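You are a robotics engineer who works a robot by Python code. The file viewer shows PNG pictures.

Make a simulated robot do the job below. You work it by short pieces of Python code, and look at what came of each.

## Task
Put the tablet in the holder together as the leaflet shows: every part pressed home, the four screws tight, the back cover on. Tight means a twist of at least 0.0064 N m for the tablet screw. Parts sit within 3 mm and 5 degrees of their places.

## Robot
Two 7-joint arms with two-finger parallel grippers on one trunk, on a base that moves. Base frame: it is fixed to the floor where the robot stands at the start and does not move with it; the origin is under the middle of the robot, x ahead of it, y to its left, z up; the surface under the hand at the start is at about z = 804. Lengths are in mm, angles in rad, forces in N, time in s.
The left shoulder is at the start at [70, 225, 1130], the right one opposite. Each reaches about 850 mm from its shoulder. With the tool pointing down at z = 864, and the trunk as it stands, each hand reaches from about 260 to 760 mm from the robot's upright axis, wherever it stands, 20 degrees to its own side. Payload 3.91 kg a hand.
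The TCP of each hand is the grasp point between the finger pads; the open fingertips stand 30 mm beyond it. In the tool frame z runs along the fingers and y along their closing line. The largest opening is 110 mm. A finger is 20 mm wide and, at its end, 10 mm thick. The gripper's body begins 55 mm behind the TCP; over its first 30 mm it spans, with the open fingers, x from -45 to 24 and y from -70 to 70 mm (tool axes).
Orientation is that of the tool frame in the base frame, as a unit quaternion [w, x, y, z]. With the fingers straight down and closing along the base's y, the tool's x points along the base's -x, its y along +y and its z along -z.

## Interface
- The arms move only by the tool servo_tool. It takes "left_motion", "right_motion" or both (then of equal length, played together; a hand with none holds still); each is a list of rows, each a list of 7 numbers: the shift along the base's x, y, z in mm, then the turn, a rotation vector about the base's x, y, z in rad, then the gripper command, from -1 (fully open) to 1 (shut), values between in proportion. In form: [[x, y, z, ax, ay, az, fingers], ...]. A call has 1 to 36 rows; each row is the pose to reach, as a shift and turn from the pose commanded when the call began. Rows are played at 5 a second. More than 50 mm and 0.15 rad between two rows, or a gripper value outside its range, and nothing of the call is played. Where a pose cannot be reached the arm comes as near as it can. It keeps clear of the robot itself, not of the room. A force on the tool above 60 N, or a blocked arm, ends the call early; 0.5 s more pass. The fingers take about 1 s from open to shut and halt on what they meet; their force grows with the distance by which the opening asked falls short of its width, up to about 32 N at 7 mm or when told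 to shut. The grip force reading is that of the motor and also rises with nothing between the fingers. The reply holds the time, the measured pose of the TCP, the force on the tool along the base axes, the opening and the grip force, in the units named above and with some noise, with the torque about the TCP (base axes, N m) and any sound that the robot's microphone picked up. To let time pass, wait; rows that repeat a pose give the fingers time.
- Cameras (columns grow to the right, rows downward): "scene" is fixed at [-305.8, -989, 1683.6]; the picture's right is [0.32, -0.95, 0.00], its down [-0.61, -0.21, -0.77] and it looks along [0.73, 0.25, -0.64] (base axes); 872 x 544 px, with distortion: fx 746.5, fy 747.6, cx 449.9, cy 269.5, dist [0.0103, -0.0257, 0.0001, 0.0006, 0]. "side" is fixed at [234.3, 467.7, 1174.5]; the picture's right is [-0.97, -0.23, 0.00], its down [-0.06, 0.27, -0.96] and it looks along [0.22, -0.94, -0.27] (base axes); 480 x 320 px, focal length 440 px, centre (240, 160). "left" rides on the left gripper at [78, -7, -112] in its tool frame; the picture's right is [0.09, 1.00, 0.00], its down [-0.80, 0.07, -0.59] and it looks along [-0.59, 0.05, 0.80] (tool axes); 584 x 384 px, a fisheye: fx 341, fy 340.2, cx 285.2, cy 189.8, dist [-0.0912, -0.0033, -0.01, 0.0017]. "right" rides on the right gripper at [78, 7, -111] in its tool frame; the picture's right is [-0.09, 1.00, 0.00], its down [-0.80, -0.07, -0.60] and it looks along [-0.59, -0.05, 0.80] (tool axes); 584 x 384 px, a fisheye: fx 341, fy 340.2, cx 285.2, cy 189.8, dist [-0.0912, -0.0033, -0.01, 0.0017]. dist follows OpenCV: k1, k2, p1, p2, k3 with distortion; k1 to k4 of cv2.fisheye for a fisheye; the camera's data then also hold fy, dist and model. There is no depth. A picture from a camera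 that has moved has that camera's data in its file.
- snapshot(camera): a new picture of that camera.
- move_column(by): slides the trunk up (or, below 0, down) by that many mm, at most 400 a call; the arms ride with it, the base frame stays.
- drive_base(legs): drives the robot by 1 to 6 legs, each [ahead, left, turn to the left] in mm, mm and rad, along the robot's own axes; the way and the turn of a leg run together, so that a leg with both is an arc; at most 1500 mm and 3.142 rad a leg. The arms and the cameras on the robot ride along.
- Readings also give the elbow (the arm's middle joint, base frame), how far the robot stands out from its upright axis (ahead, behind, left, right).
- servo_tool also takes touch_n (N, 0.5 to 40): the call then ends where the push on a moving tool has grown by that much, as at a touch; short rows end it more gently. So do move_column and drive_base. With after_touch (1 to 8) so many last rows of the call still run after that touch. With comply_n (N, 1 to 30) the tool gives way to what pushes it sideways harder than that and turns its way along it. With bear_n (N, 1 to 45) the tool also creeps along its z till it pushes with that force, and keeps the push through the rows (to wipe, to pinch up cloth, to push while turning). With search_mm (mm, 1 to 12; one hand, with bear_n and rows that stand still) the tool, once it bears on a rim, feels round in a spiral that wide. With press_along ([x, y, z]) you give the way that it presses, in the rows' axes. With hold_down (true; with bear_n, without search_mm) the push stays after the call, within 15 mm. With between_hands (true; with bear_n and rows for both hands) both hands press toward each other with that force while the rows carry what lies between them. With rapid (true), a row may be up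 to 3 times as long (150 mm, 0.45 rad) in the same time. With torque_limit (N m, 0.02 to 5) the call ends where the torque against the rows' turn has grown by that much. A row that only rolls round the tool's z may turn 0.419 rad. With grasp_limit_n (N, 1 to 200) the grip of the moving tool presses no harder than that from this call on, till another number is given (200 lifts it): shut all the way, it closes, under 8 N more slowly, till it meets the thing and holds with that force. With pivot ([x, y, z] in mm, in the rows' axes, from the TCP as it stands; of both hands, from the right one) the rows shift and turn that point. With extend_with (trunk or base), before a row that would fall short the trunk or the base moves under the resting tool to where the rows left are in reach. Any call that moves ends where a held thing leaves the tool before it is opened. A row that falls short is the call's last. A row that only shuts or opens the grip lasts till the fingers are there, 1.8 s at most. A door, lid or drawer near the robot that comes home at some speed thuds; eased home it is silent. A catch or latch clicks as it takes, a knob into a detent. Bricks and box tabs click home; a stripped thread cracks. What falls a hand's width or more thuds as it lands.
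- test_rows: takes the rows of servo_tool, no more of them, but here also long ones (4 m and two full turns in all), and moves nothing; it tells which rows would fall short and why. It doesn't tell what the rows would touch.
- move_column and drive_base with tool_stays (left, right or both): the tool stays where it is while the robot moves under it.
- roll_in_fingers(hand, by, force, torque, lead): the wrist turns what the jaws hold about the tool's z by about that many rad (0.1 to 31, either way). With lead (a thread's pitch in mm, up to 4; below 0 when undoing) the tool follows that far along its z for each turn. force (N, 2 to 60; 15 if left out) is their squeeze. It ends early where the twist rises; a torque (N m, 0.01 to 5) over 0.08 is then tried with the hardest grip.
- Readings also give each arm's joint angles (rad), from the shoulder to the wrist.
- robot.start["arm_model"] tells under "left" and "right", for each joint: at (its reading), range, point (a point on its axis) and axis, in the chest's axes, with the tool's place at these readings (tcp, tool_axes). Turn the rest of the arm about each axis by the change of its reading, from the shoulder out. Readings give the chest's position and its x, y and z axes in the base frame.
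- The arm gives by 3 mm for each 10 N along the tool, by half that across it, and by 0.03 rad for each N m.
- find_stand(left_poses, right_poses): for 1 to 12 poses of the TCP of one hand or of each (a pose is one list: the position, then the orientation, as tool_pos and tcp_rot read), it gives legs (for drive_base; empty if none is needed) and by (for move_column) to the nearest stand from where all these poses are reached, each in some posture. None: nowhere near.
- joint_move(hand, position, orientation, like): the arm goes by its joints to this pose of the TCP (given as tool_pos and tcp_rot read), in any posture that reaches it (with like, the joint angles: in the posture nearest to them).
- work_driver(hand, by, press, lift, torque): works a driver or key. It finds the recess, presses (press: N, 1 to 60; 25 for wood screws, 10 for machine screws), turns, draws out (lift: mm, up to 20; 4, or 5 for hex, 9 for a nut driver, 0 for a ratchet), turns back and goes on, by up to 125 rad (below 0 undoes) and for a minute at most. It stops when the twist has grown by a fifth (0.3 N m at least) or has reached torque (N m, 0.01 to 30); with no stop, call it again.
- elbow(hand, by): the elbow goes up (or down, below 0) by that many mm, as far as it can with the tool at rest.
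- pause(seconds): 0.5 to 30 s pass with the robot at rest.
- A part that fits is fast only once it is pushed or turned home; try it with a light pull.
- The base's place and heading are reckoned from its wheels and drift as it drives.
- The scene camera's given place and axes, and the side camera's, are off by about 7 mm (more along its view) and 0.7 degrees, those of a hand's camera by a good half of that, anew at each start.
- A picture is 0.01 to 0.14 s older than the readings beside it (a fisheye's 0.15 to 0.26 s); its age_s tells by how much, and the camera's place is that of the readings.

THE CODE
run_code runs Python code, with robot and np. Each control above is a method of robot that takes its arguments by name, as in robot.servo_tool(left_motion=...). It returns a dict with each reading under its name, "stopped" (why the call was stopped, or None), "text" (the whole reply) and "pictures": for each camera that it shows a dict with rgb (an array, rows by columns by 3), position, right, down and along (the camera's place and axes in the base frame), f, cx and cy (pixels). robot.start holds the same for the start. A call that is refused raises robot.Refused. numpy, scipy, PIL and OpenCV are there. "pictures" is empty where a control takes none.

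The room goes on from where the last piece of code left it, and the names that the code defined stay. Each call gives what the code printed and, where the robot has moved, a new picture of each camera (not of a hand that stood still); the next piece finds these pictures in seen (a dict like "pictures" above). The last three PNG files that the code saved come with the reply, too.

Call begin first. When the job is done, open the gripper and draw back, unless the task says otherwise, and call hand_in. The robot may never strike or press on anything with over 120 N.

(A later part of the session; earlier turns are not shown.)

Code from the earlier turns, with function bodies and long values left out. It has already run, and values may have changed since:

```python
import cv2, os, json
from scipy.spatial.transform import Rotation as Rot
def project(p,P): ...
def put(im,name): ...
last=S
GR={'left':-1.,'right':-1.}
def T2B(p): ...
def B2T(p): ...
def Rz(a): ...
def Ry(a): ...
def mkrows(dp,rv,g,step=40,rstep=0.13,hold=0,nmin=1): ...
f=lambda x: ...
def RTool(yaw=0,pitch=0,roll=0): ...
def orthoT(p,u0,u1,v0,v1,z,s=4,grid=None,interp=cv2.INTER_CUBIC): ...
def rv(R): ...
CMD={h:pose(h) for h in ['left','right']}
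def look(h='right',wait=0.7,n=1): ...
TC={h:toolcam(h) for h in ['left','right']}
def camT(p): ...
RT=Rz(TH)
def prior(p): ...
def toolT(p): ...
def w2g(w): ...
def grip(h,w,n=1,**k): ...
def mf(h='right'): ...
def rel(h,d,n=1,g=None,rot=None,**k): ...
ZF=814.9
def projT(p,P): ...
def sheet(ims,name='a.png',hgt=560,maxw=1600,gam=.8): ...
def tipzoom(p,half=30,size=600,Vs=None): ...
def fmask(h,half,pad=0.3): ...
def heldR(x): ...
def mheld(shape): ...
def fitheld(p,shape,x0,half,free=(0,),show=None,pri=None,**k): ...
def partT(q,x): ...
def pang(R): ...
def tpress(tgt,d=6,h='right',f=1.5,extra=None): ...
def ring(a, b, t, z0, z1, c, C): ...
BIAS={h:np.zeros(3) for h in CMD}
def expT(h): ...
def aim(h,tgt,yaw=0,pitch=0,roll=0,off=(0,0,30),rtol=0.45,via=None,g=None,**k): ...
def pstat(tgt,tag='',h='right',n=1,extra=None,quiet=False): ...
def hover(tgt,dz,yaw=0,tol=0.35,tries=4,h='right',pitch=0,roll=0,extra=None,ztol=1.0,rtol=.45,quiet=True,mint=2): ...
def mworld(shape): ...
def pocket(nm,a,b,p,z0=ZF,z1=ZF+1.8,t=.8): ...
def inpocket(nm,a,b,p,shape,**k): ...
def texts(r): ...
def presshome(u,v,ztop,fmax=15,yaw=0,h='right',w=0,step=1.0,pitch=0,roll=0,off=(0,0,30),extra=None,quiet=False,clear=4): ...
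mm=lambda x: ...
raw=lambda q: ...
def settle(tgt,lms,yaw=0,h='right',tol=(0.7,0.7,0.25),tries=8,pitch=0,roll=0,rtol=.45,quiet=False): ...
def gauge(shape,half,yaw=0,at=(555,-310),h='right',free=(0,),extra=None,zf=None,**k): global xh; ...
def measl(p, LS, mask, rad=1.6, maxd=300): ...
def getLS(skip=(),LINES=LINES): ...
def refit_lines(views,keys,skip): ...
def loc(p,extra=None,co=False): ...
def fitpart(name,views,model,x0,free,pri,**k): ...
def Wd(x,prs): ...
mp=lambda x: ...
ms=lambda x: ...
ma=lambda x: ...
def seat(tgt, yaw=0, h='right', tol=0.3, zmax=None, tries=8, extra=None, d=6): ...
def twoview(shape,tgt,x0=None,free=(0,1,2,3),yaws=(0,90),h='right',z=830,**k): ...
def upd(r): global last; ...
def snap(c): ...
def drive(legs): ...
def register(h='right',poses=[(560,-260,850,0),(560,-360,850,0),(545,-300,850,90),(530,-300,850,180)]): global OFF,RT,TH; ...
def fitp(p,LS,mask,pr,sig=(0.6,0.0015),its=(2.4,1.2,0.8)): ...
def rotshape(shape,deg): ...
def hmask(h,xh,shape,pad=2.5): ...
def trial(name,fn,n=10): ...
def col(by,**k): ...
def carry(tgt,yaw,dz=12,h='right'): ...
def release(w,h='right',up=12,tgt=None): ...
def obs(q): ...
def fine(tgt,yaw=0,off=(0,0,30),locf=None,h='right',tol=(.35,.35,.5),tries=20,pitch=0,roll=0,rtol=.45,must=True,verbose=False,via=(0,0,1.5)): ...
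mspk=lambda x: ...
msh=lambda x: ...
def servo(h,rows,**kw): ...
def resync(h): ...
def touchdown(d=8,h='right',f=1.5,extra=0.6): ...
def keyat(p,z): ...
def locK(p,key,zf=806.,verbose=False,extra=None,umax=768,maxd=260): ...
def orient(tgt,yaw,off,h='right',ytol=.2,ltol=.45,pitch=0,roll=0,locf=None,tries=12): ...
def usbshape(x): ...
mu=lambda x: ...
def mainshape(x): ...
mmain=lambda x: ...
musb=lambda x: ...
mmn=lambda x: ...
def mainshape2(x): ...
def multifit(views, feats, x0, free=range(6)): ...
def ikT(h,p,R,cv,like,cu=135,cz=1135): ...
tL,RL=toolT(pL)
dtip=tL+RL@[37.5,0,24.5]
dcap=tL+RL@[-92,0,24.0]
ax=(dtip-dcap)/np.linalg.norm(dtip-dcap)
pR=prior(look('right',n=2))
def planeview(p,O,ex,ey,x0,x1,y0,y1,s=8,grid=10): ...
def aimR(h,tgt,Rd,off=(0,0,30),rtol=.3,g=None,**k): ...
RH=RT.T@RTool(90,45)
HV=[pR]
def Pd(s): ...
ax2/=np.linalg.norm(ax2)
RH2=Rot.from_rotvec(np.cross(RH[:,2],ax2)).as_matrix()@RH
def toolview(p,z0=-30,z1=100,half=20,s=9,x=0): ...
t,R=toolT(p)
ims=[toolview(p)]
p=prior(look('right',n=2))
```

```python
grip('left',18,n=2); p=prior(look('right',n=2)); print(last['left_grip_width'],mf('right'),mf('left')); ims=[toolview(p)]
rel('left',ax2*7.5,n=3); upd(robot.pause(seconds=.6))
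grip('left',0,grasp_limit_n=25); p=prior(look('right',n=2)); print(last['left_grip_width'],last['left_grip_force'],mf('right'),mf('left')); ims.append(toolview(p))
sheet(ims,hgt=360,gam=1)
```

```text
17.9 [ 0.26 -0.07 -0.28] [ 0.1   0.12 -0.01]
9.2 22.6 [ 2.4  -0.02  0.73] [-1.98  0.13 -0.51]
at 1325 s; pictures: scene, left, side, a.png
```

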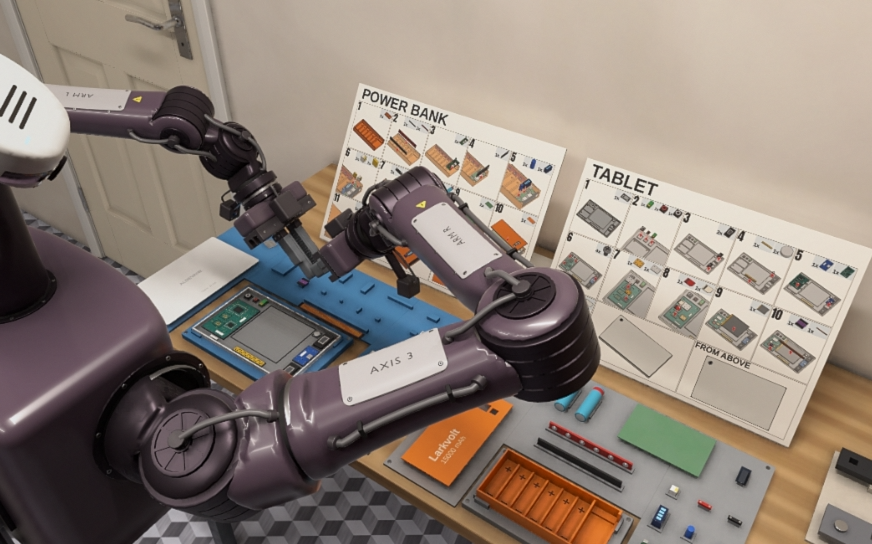

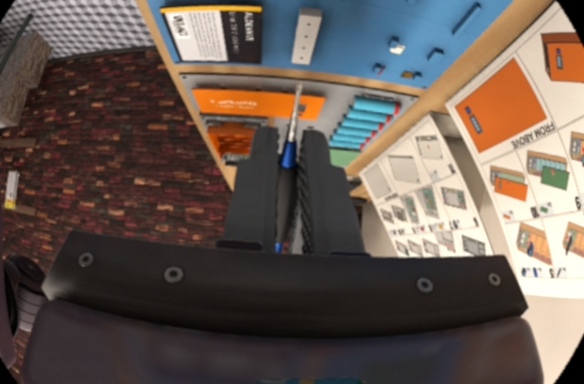

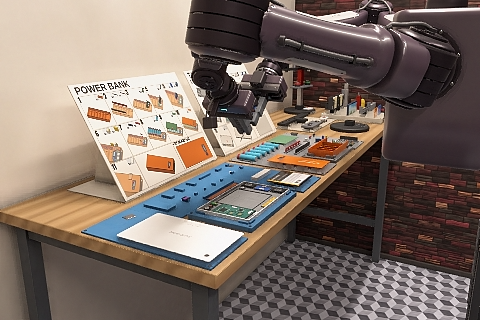

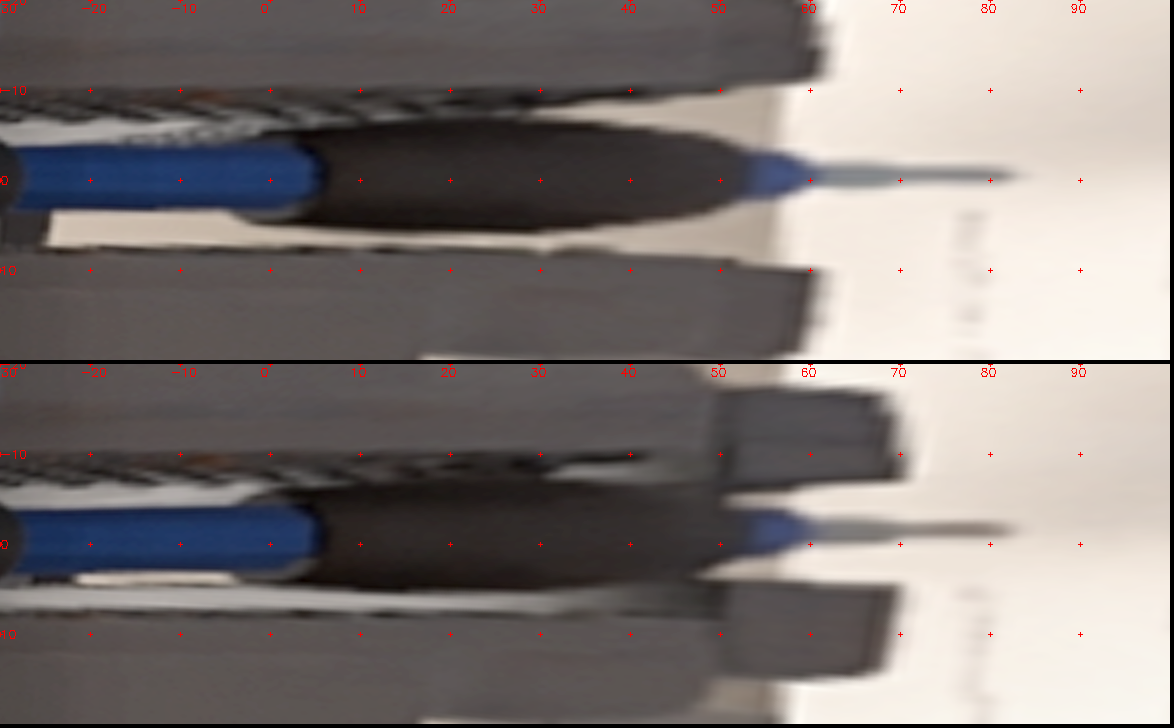

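```python
grip('right',24,n=2); p=prior(look('right',n=2)); print(last['right_grip_width'],mf('right'),mf('left')); ims=[toolview(p)]
r=rel('right',ax2*7+RH2[:,1]*-1.0,n=14,touch_n=1.5); p=prior(look('right',n=2)); t,R=toolT(p); print(r['stopped'],R.T@(Pd(0)-t),mf('right'),mf('left')); ims.append(toolview(p))
r=grip('right',0,grasp_limit_n=10); p=prior(look('right',n=2)); print(last['right_grip_width'],last['right_grip_force'],mf('right'),mf('left')); ims.append(toolview(p))
sheet(ims,hgt=360,gam=1)
```

```text
23.6 [-0.38  0.28 -0.08] [-0.13 -0.44  0.09]
stopped in row 14 (right hand): the force on the tool changed by as much as was asked; the commanded pose now lies on the row's line, as far along as the tool got [-1.25  0.03 74.86] [0.28 0.17 0.01] [-0.17 -0.03 -0.16]
11.5 11.2 [ 1.26 -0.97  0.48] [-1.23  0.97  0.21]
at 1333 s; pictures: scene, right, side, a.png
```

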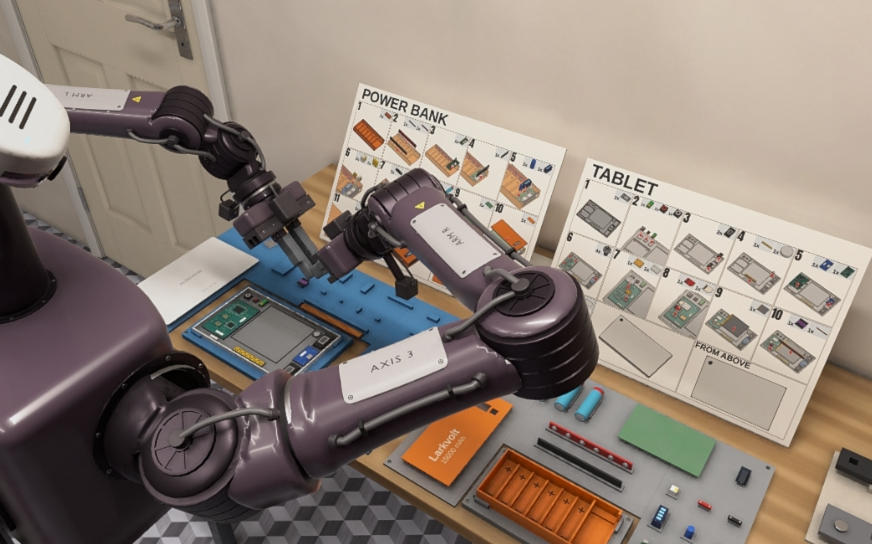

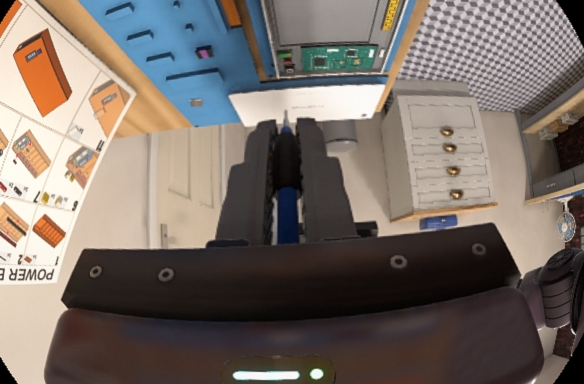

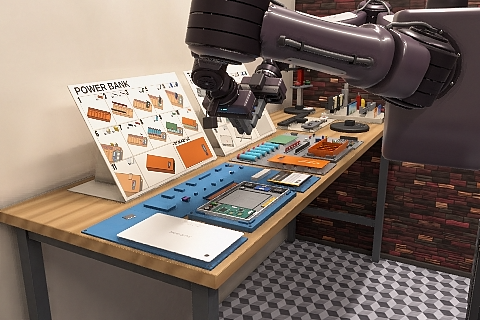

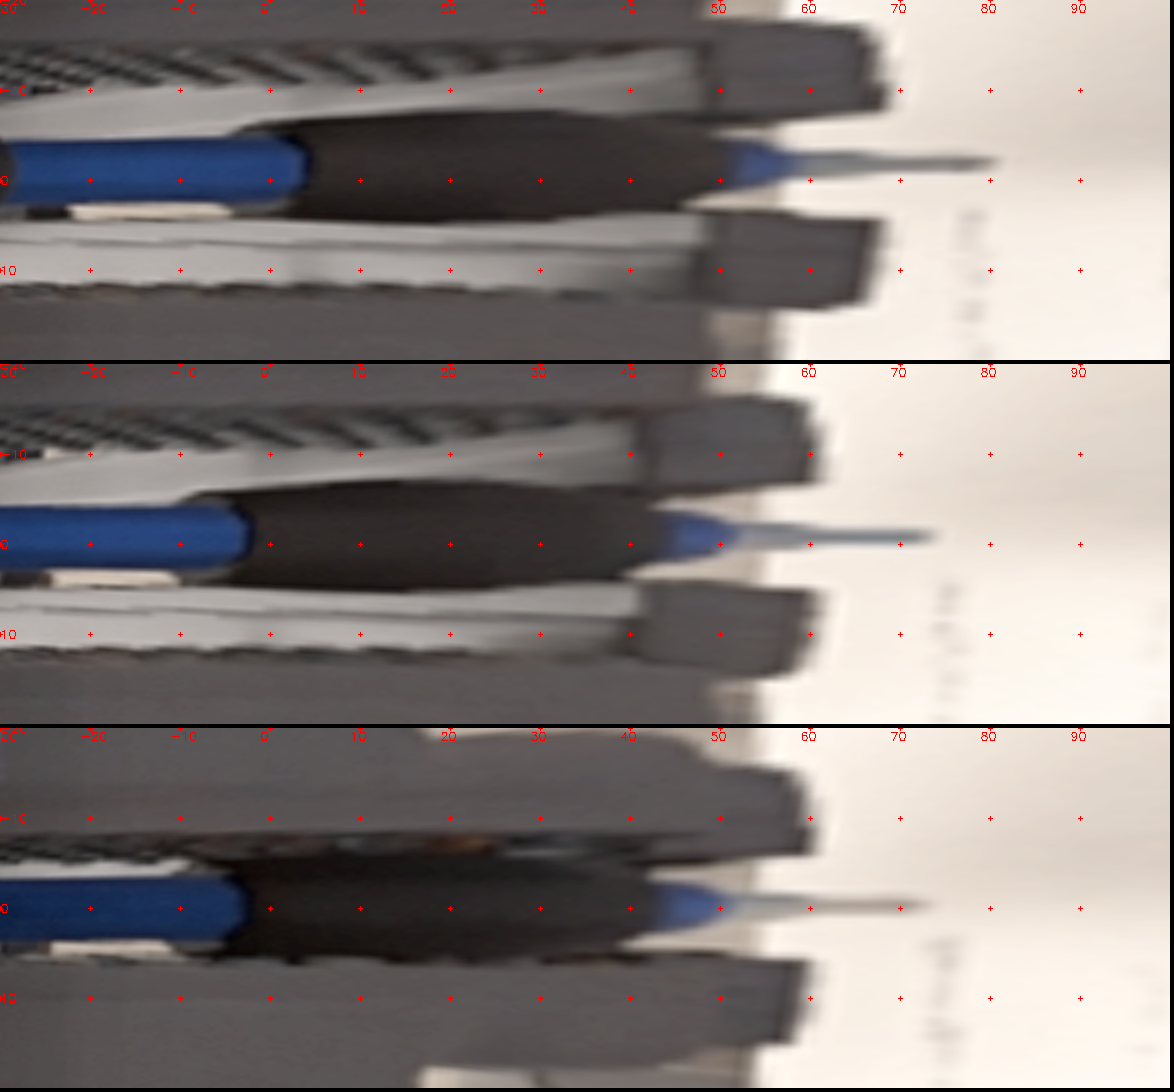

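```python
r=grip('right',0,grasp_limit_n=200,n=3); p=prior(look('right',n=2)); print(last['right_grip_width'],last['right_grip_force'],mf('right'),mf('left')); ims=[toolview(p)]
HOV=dict(L=(B2T(CMD['left'][0]),RT.T@CMD['left'][1]),R=(B2T(CMD['right'][0]),RT.T@CMD['right'][1]),chest=B2T(last['chest position']),pR=p,pL=prior(look('left',n=2)))
grip('left',30,n=2); p=prior(look('right',n=2)); print(last['left_grip_width'],last['right_grip_width'],mf('right'),mf('left')); ims.append(toolview(p))
rel('left',-RL[:,2]*25,n=3,g=w2g(60)); p=prior(look('right',n=3)); ims.append(toolview(p)); pT0=p
sheet(ims,hgt=360,gam=1)
```

```text
10.9 32.1 [ 1.77 -1.75  0.03] [-1.54  1.65  0.38]
30.0 10.9 [ 0.01 -0.14 -0.11] [-0.27  0.14 -0.02]
at 1339 s; pictures: scene, left, side, a.png
```

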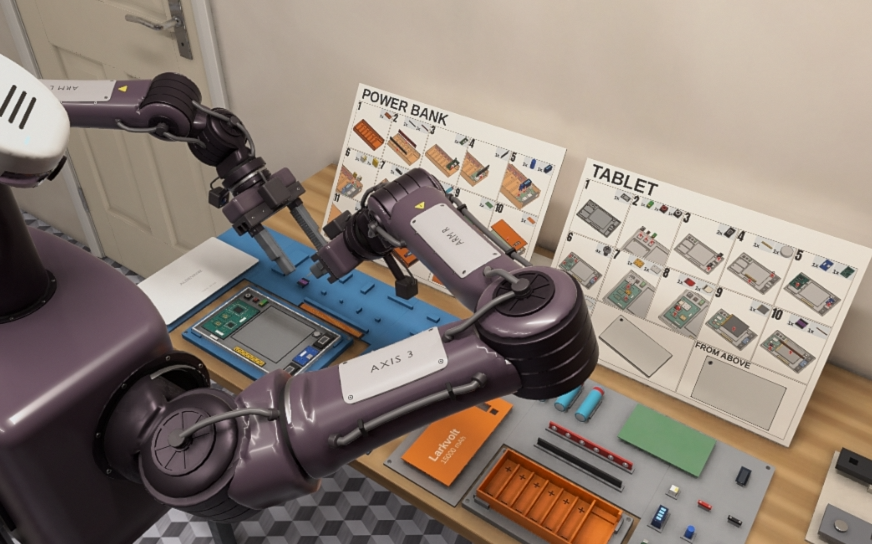

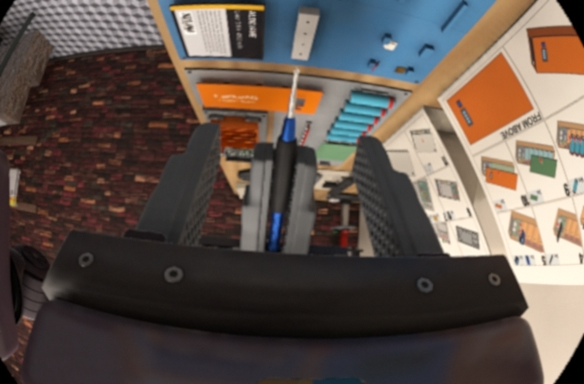

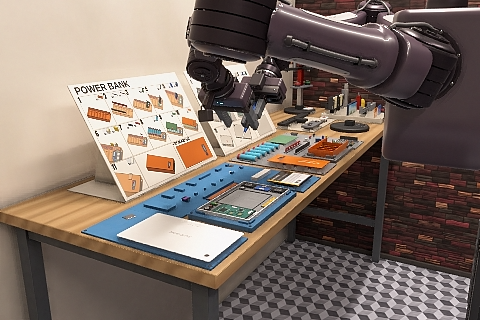

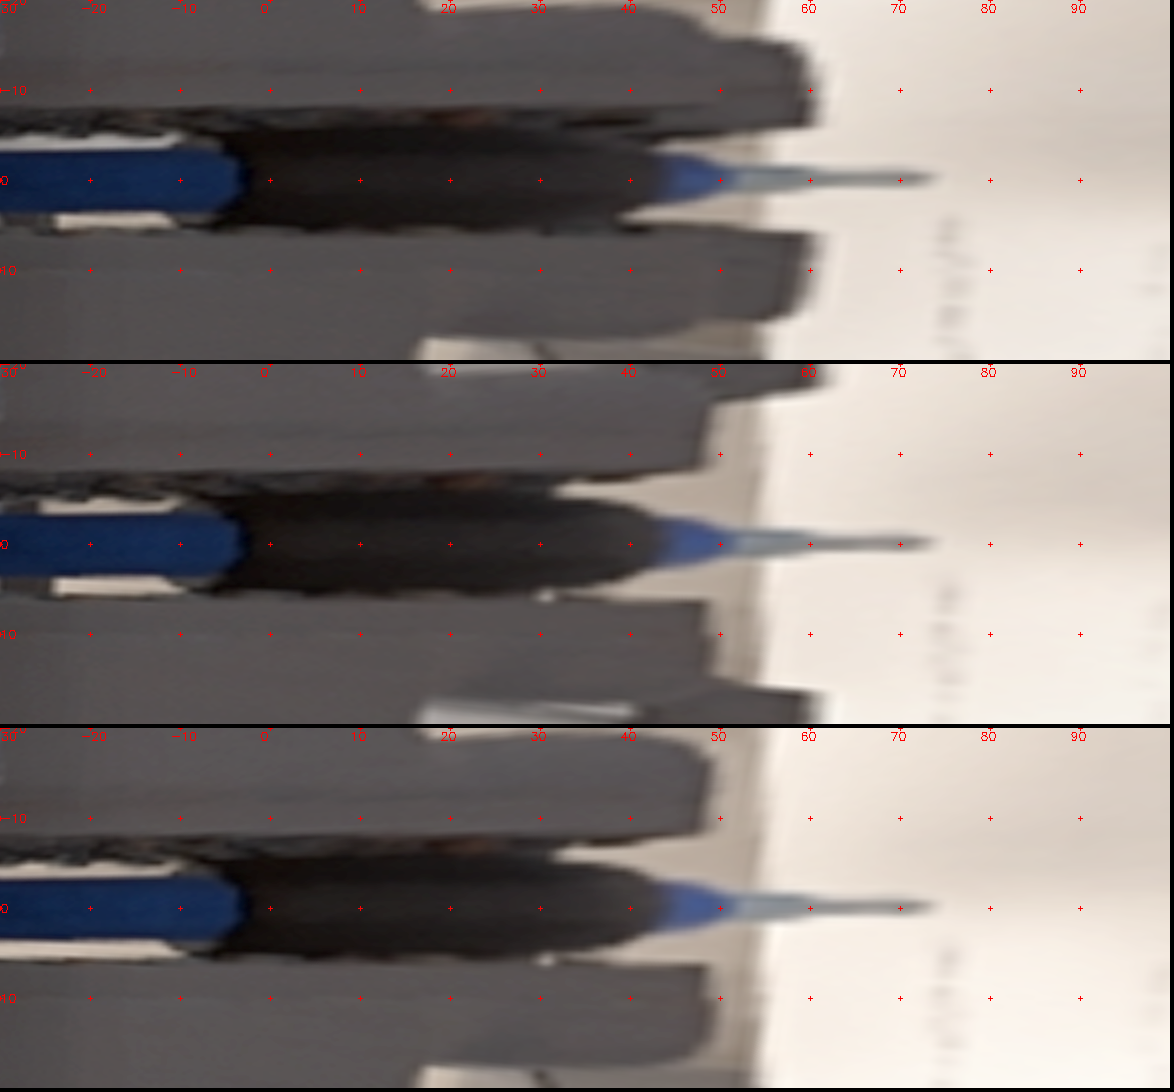

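```python
tR,RR=toolT(pT0); grip('left',110)
ims=[]; XV=[]
for a in [90,-90]:
    aimR('right',tR+RR@[0,0,30],RR@Rz(np.radians(a))); pr_=prior(look('right')); pl=prior(look('left',n=3)); t,R=toolT(pr_); XV.append((pr_,pl))
    yy=np.sign(R[:,1]@(camT(pl)[0]-t))
    ims.append(planeview(pl,t,R[:,2],R[:,0],-30,90,-18,18,s=12,grid=5))
aimR('right',tR+RR@[0,0,30],RR)
sheet(ims,hgt=432,gam=1)
```

```text
at 1355 s; pictures: scene, left, side, a.png
```

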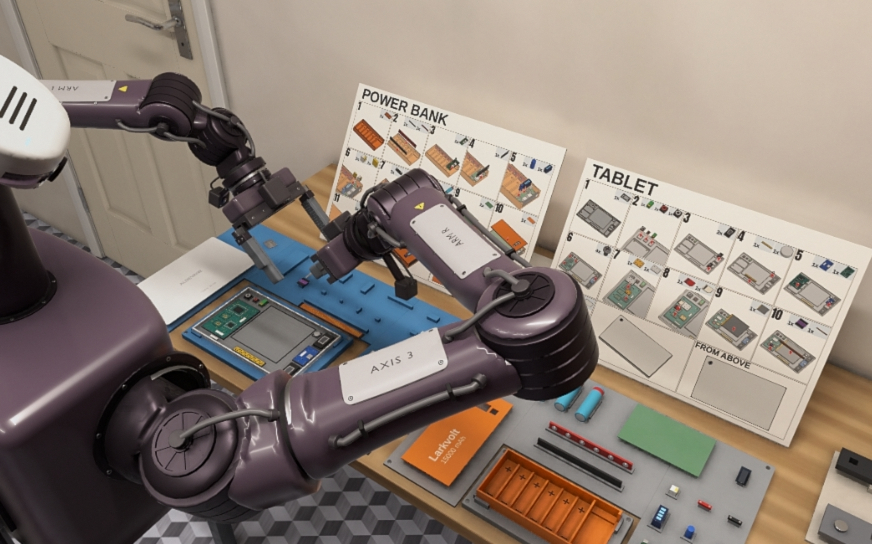

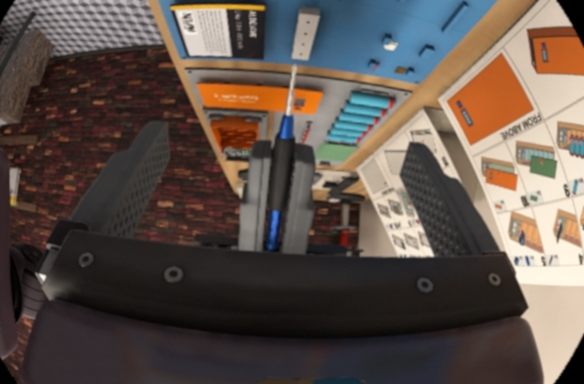

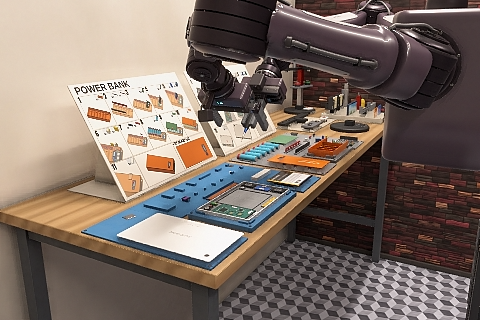

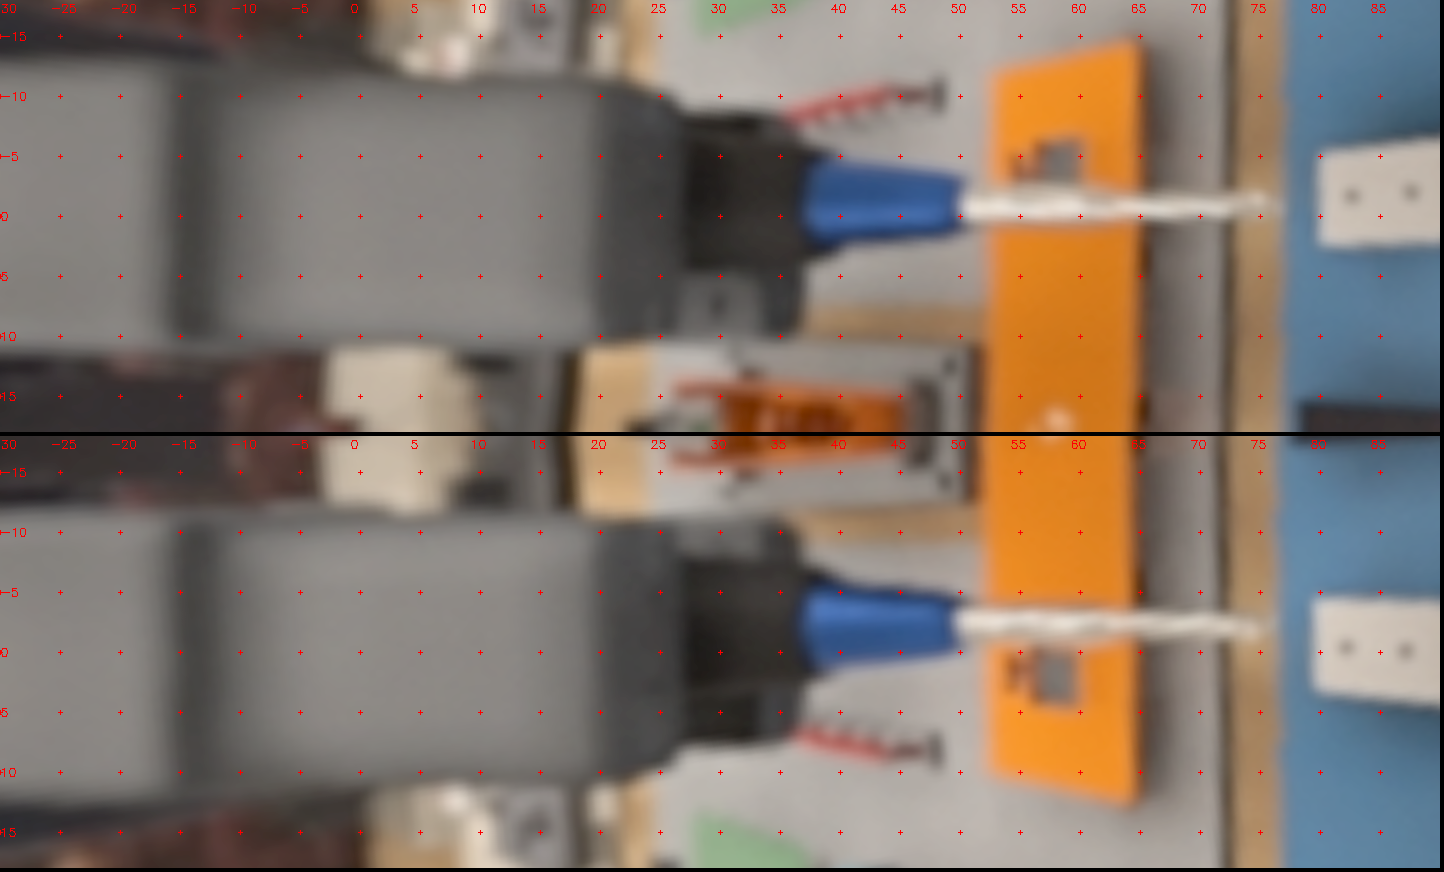

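```python
def tipapp(p,x=0,z0=60,z1=95,show=None):
    # apparent end of the shaft in the plane x=const of the tool, from the own camera
    s=10; zs=z0+(np.arange(int((z1-z0)*s))+.5)/s; ys=-6+(np.arange(12*s)+.5)/s
    Z,Y=np.meshgrid(zs,ys); uv=project(TC[p['hand']],np.stack([Z*0+x,Y,Z],-1)).astype(np.float32)
    g=cv2.remap(p['rgb'].astype(np.float32).mean(2),uv[...,0],uv[...,1],cv2.INTER_CUBIC)
    bg=(g[:15].mean(0)+g[-15:].mean(0))/2; d=np.abs(g-bg); w=d[(np.abs(ys)<3.5)]; yy=ys[np.abs(ys)<3.5]
    pr=w.sum(0)/s; ref=np.median(pr[(zs>64)&(zs<70)]); k=np.where((pr<ref*.5)&(zs>68))[0][0]
    sel=(zs>zs[k]-9)&(zs<zs[k]-2); ww=np.clip(w[:,sel].mean(1)-w[:,sel].mean(1).max()*.3,0,None)
    return round(zs[k],2),round(float(ww@yy/ww.sum()),2)
print(tipapp(pT0))
grip('left',30)
aimR('left',HOV['L'][0]+BIAS['left'],HOV['L'][1],off=(0,0,0),step=6,touch_n=3); print(mf('left'))
grip('left',0,grasp_limit_n=25); p=prior(look('right',n=2)); print(last['left_grip_width'],mf('right'),mf('left'),tipapp(p))
assert 8<last['left_grip_width']<11
grip('right',22,n=2); p=prior(look('right',n=2)); print(tipapp(p),mf('right')); ims=[toolview(p)]
Rn=RT.T@CMD['right'][1]
aimR('right',expT('right')+Rn@[-1.5,0,73],Rn@Ry(np.radians(.85)),off=(0,0,75),rtol=0); p=prior(look('right',n=2)); print(tipapp(p),mf('right')); ims.append(toolview(p))
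r=rel('right',ax2*3,n=8,touch_n=1.5); p=prior(look('right',n=2)); print(r['stopped'],tipapp(p),mf('right'),mf('left')); ims.append(toolview(p))
sheet(ims,hgt=360,gam=1)
```

```text
(np.float64(73.55), -0.14)
[-1.53  0.31  0.  ]
9.4 [ 2.79  0.4  -0.09] [-2.73 -0.18  0.86] (np.float64(73.35), -0.09)
(np.float64(74.65), -1.45) [ 0.25 -0.55  0.01]
(np.float64(78.65), -1.84) [-0.24  0.09 -0.29]
stopped in row 8 (right hand): the force on the tool changed by as much as was asked; the commanded pose now lies on the row's line, as far along as the tool got (np.float64(76.65), -0.78) [ 0.44 -0.65  0.84] [-0.2   0.96  0.3 ]
at 1367 s; pictures: scene, right, left, side, a.png
```

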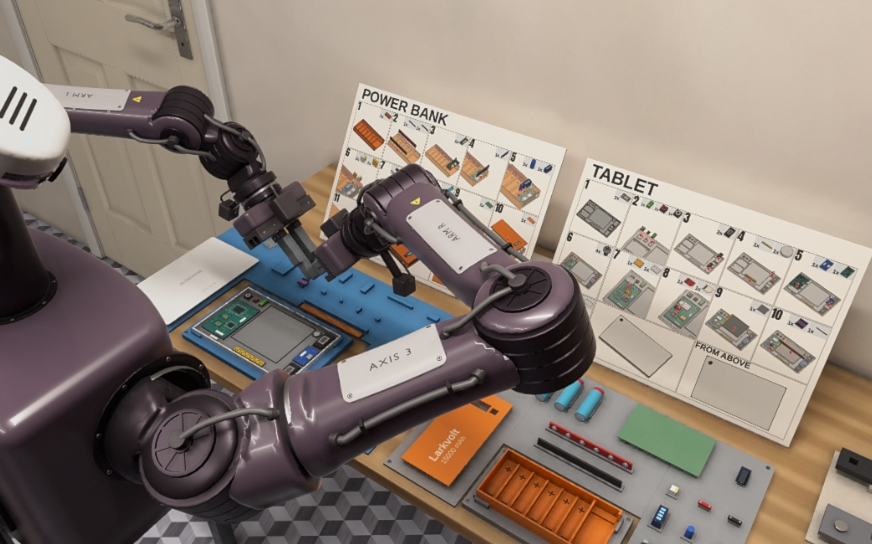

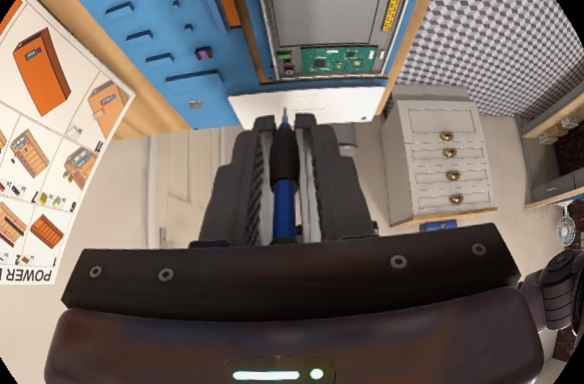

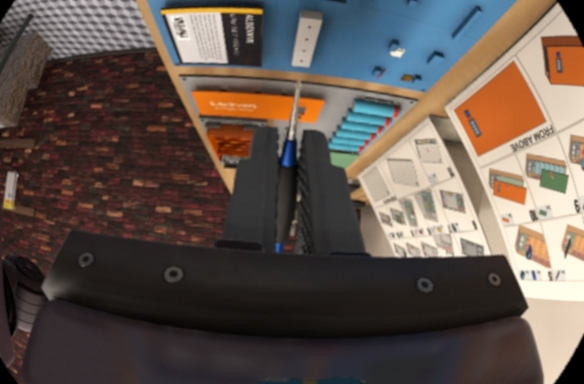

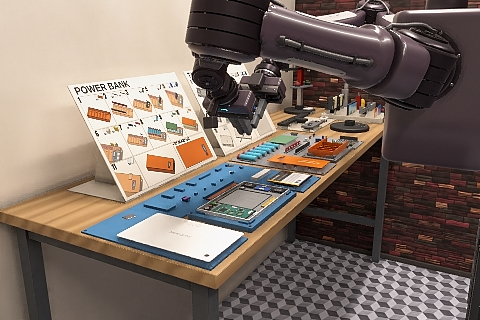

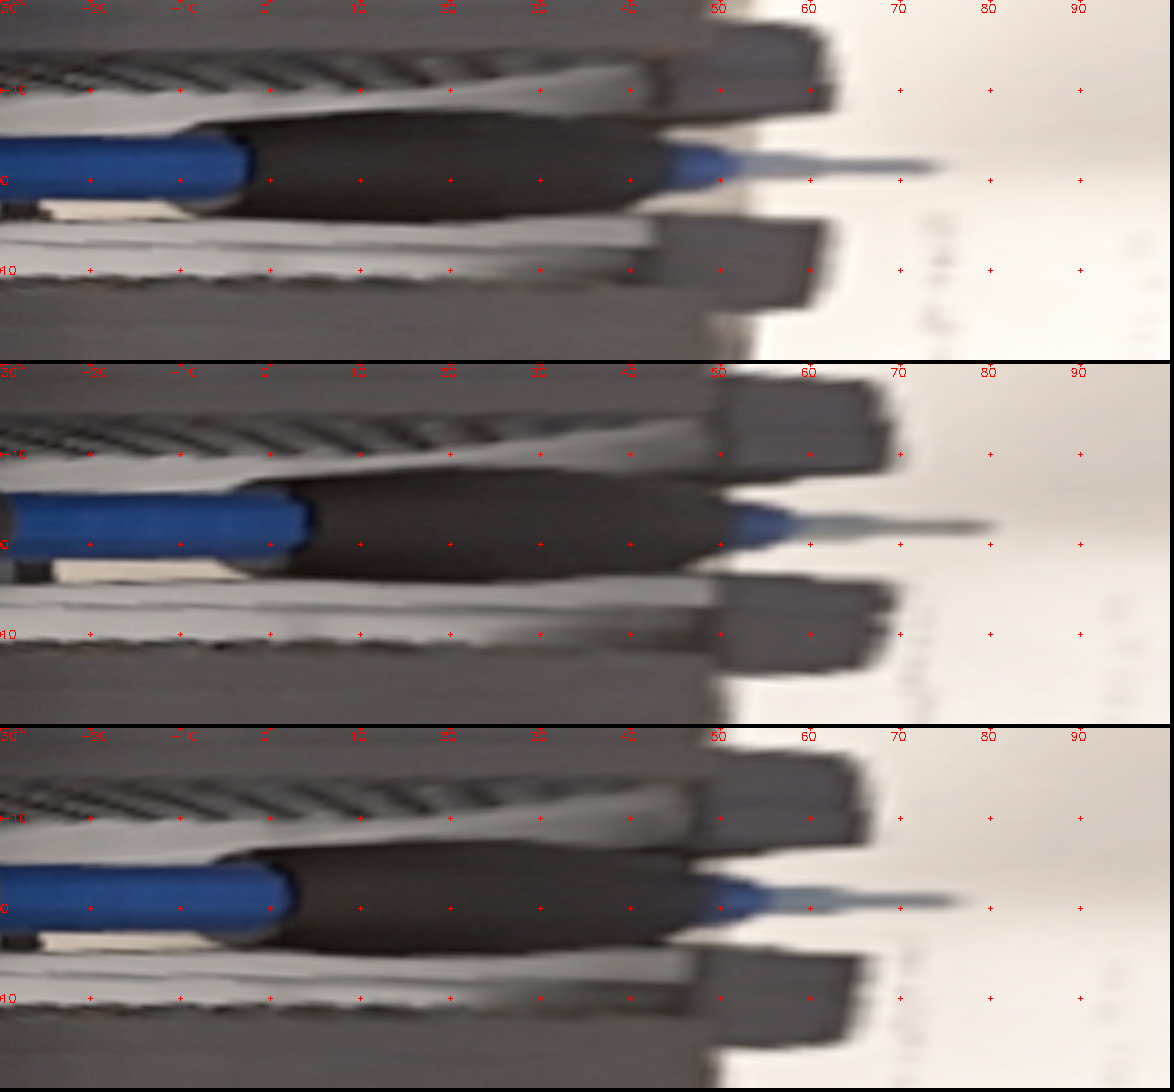

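```python
grip('right',0,grasp_limit_n=10); grip('right',0,grasp_limit_n=200,n=3); p=prior(look('right',n=2)); print(last['right_grip_width'],last['right_grip_force'],tipapp(p),mf('right'))
HOV=dict(L=(B2T(CMD['left'][0]),RT.T@CMD['left'][1]),R=(B2T(CMD['right'][0]),RT.T@CMD['right'][1]),chest=B2T(last['chest position']),pR=p,pL=prior(look('left',n=2)))
assert 9.5<last['right_grip_width']<12.5
grip('left',30,n=2); rel('left',-RL[:,2]*25,n=3,g=-1.); pT0=prior(look('right',n=3)); print(tipapp(pT0)); tR,RR=toolT(pT0)
ims=[]
for a in [90,-90]:
    aimR('right',tR+RR@[0,0,30],RR@Rz(np.radians(a))); pr_=prior(look('right')); pl=prior(look('left',n=3)); t,R=toolT(pr_); XV.append((pr_,pl))
    ims.append(planeview(pl,t,R[:,2],R[:,0],-30,90,-18,18,s=12,grid=5))
aimR('right',tR+RR@[0,0,30],RR)
sheet(ims,hgt=432,gam=1)
```

```text
11.2 32.4 (np.float64(75.95), 0.13) [ 1.98 -0.69  1.52]
(np.float64(76.05), 0.1)
at 1388 s; pictures: scene, right, left, side, a.png
```

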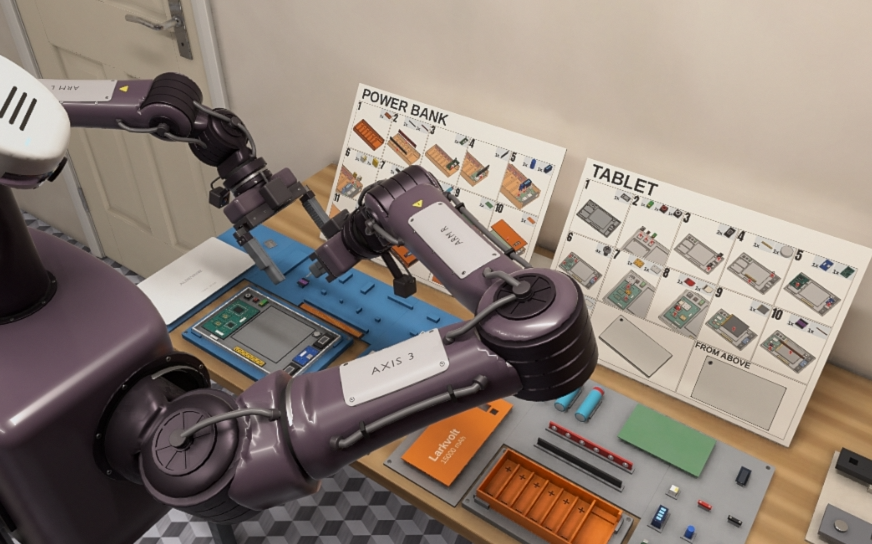

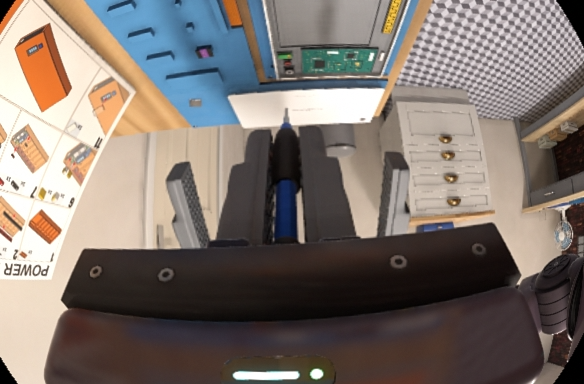

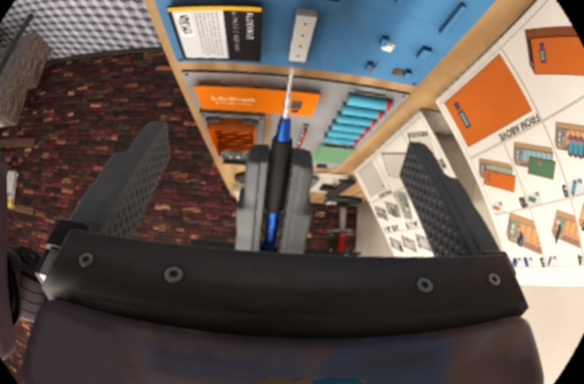

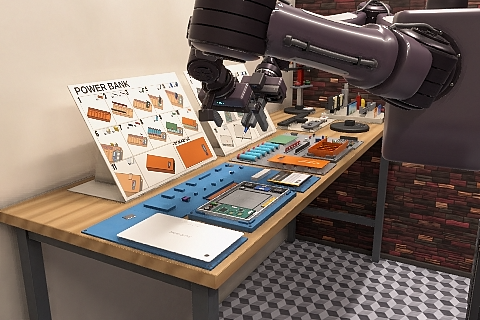

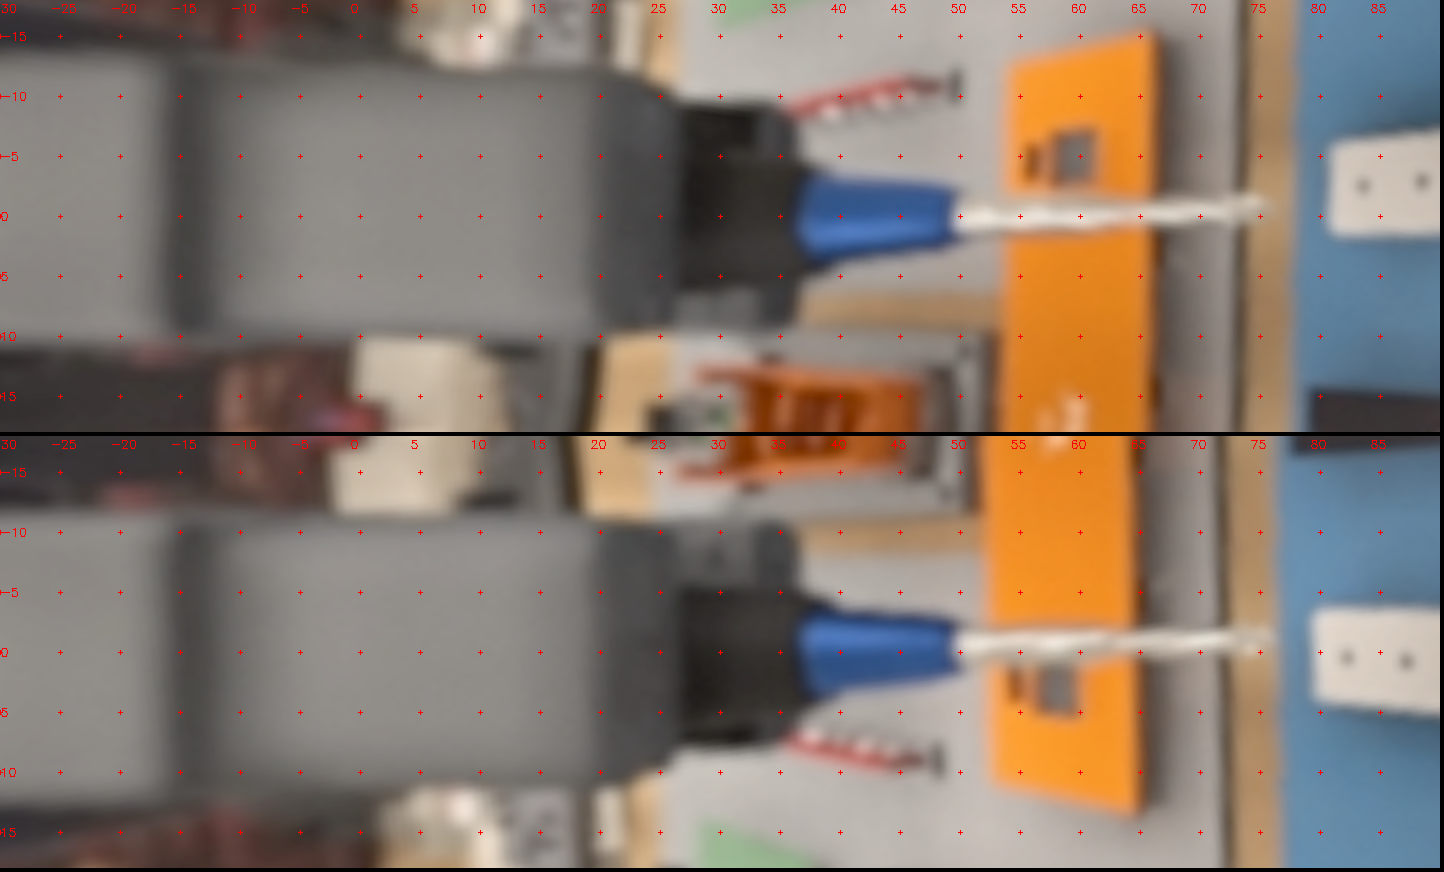

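```python
DT=np.array([-0.3,0.1,76.3])
rel('left',-RL[:,2]*50,n=3)
aim('left',(560,-130,990),-90,0)
aim('right',(580,-450,900),90,0,off=DT)
qr=last['right_joint angles']
for cv in [-300,-270,-240,-200]:
    print(cv,[ikT('right',(u,v,897),RTool(90,0),cv,qr,cu=131,cz=1130)[1:] for u,v in [(605.5,-542),(605.5,-482),(570,-214),(513,-214)]], [round(ikT('right',(u,v,897),RTool(90,0),cv,qr,cu=131,cz=1130)[0][6],2) for u,v in [(605.5,-542),(513,-214)]])
```

```text
-300 [(np.float64(0.0), np.float64(0.22)), (np.float64(0.0), np.float64(0.27)), (np.float64(0.1), np.float64(0.3)), (np.float64(0.0), np.float64(0.33))] [np.float64(0.96), np.float64(1.79)]
-270 [(np.float64(0.0), np.float64(0.19)), (np.float64(0.0), np.float64(0.25)), (np.float64(0.0), np.float64(0.38)), (np.float64(0.0), np.float64(0.4))] [np.float64(0.87), np.float64(1.78)]
-240 [(np.float64(0.0), np.float64(0.17)), (np.float64(0.0), np.float64(0.22)), (np.float64(0.0), np.float64(0.38)), (np.float64(0.0), np.float64(0.4))] [np.float64(0.78), np.float64(1.76)]
-200 [(np.float64(0.0), np.float64(0.13)), (np.float64(0.0), np.float64(0.18)), (np.float64(0.0), np.float64(0.38)), (np.float64(0.0), np.float64(0.39))] [np.float64(0.66), np.float64(1.71)]
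at 1393 s; pictures: scene, right, left, side
```

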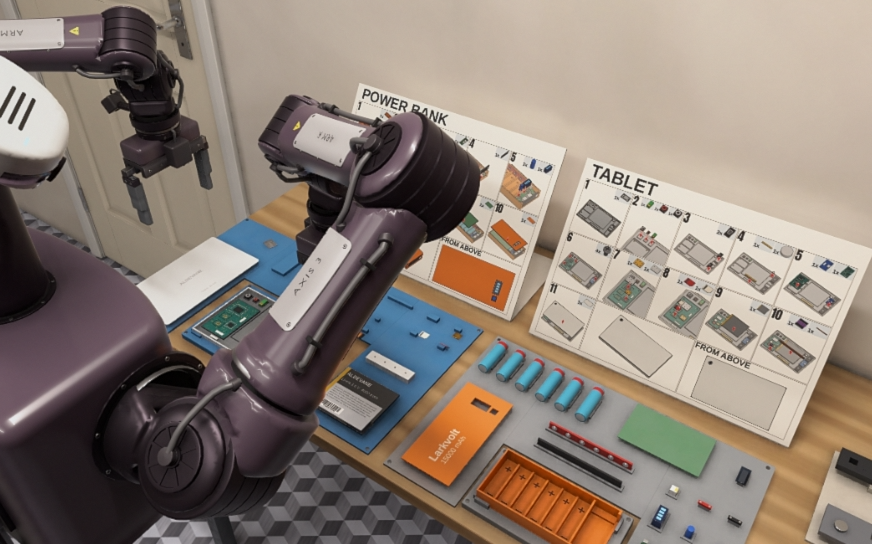

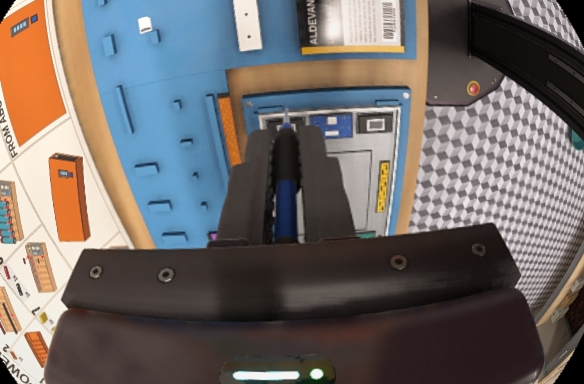

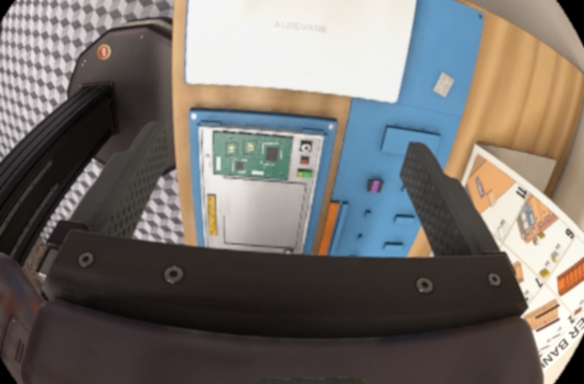

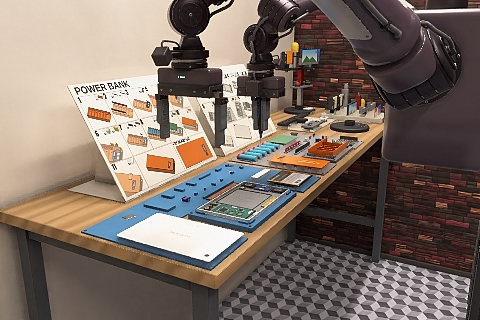

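```python
def dmask():
    m=np.ones((384,584),np.uint8)
    for z0,z1,r in [(-40,42,9),(42,52,5.5),(52,83,3.5)]:
        pts=[[r*np.cos(a),r*np.sin(a),z] for z in (z0,z1) for a in np.arange(12)*np.pi/6]
        cv2.fillConvexPoly(m,cv2.convexHull(np.round(project(TC['right'],pts)).astype(np.int32)),0)
    return m
EX=dmask()
drive([[1,143,0]]); col(40); print(B2T(last['chest position']))
register(poses=[(560,-300,885,90),(545,-260,880,90),(530,-320,880,60),(545,-310,880,150)])
aim('right',(545,-300,ZF+6),90,off=DT); q=obs(loc(look('right'),EX)); t,R=toolT(q); print(t+R@DT,q['n'],q['rms'])
r=rel('right',(0,0,-9),n=22,touch_n=1.0); print(r['stopped'])
for i in range(4):
    q=loc(look('right',n=2),EX); t,R=toolT(q); print(t+R@DT-[0,0,ZF],mf('right'),tipapp(q['raw']))
    if mf('right')[2]>2: break
    rel('right',(0,0,-.6))
rel('right',(0,0,10),n=3)
```

```text
None [45.0, -303.8, -0.257]
[ 133.   -277.65 1167.05]
[ 1.27  0.39 -0.19] [-0.04  0.31 -0.07] 88 0.06
[0.49 0.19 0.36] [ 0.04  0.17 -0.03] 86 0.08
[-0.43 -0.36 -0.25] [ 0.13  0.04 -0.08] 107 0.06
[ 0.53 -0.61  0.01] [ 0.07  0.17 -0.04] 118 0.06
TH -0.26539450009789073 OFF [2.83 1.35 0.14]
[ 543.71 -298.79  820.75] 84 0.08910781043453653
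stopped in row 15 (right hand): the force on the tool changed by as much as was asked; the commanded pose now lies on the row's line, as far along as the tool got
[ 544.64 -299.39    0.34] [-0.04 -0.03 -0.43] (np.float64(76.25), -0.41)
[ 544.69 -299.19    0.1 ] [ 0.3  -0.38  1.32] (np.float64(76.75), -0.26)
[ 544.37 -299.24    0.06] [0.79 0.11 1.98] (np.float64(76.35), -0.31)
[ 544.63 -299.58    0.07] [-0.54  0.51  1.98] (np.float64(75.95), -0.3)
at 1420 s; pictures: scene, right, left, side
```

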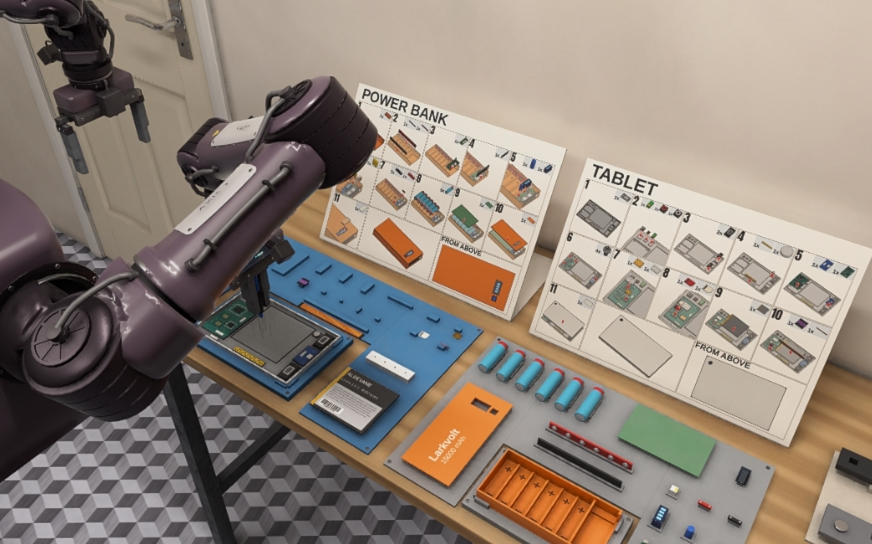

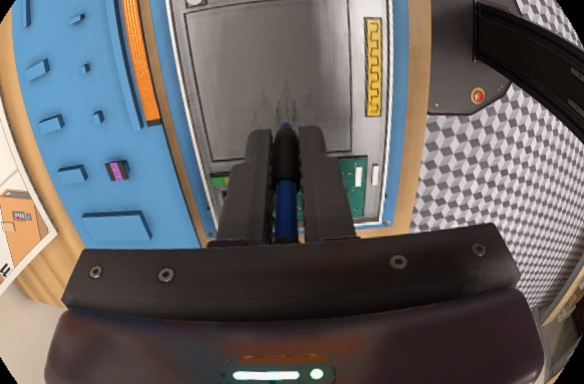

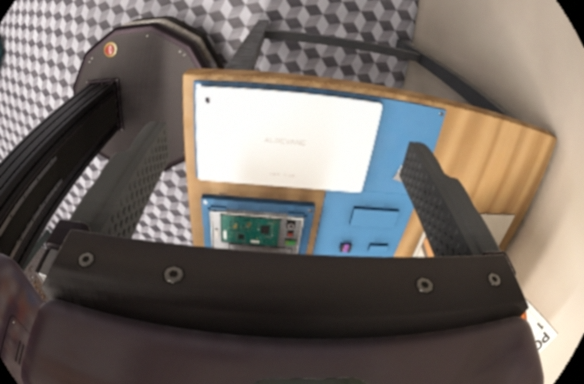

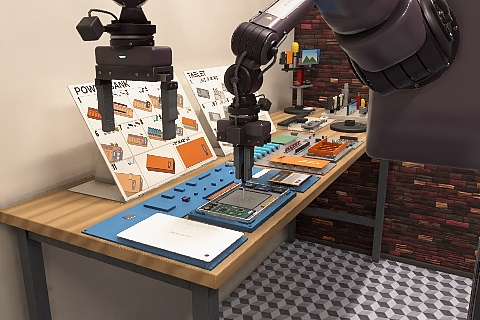

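```python
DT=np.array([0.,-0.1,76.37])
SV2=[]
for a in [(590,-450,826,90),(600,-440,826,30),(560,-450,826,150),(570,-480,826,230),(560,-470,826,290)]:
    try: aim('right',a[:3],a[3],off=DT)
    except RuntimeError as e: print(a,e); continue
    q=obs(loc(look('right',n=3),EX)); print(a,q['n'],round(q['rms'],2),camT(q)[0]-camT(prior(q['raw']))[0]); SV2.append(q)
aim('right',(580,-470,830),150,off=DT)
sheet([orthoT(q,590,620,-560,-460,815,s=8,grid=10) for q in SV2],hgt=240,maxw=1700)
```

```text
(590, -450, 826, 90) 29 0.12 [-0.19  0.54  0.18]
(600, -440, 826, 30) 141 0.05 [-0.86  0.38  0.5 ]
(560, -450, 826, 150) 64 0.05 [-0.01 -0.8  -0.4 ]
(570, -480, 826, 230) 63 0.09 [ 1.06  0.21 -0.86]
(560, -470, 826, 290) 15 0.07 [ 0.27 -0.01  0.09]
at 1440 s; pictures: scene, right, side, a.png
```

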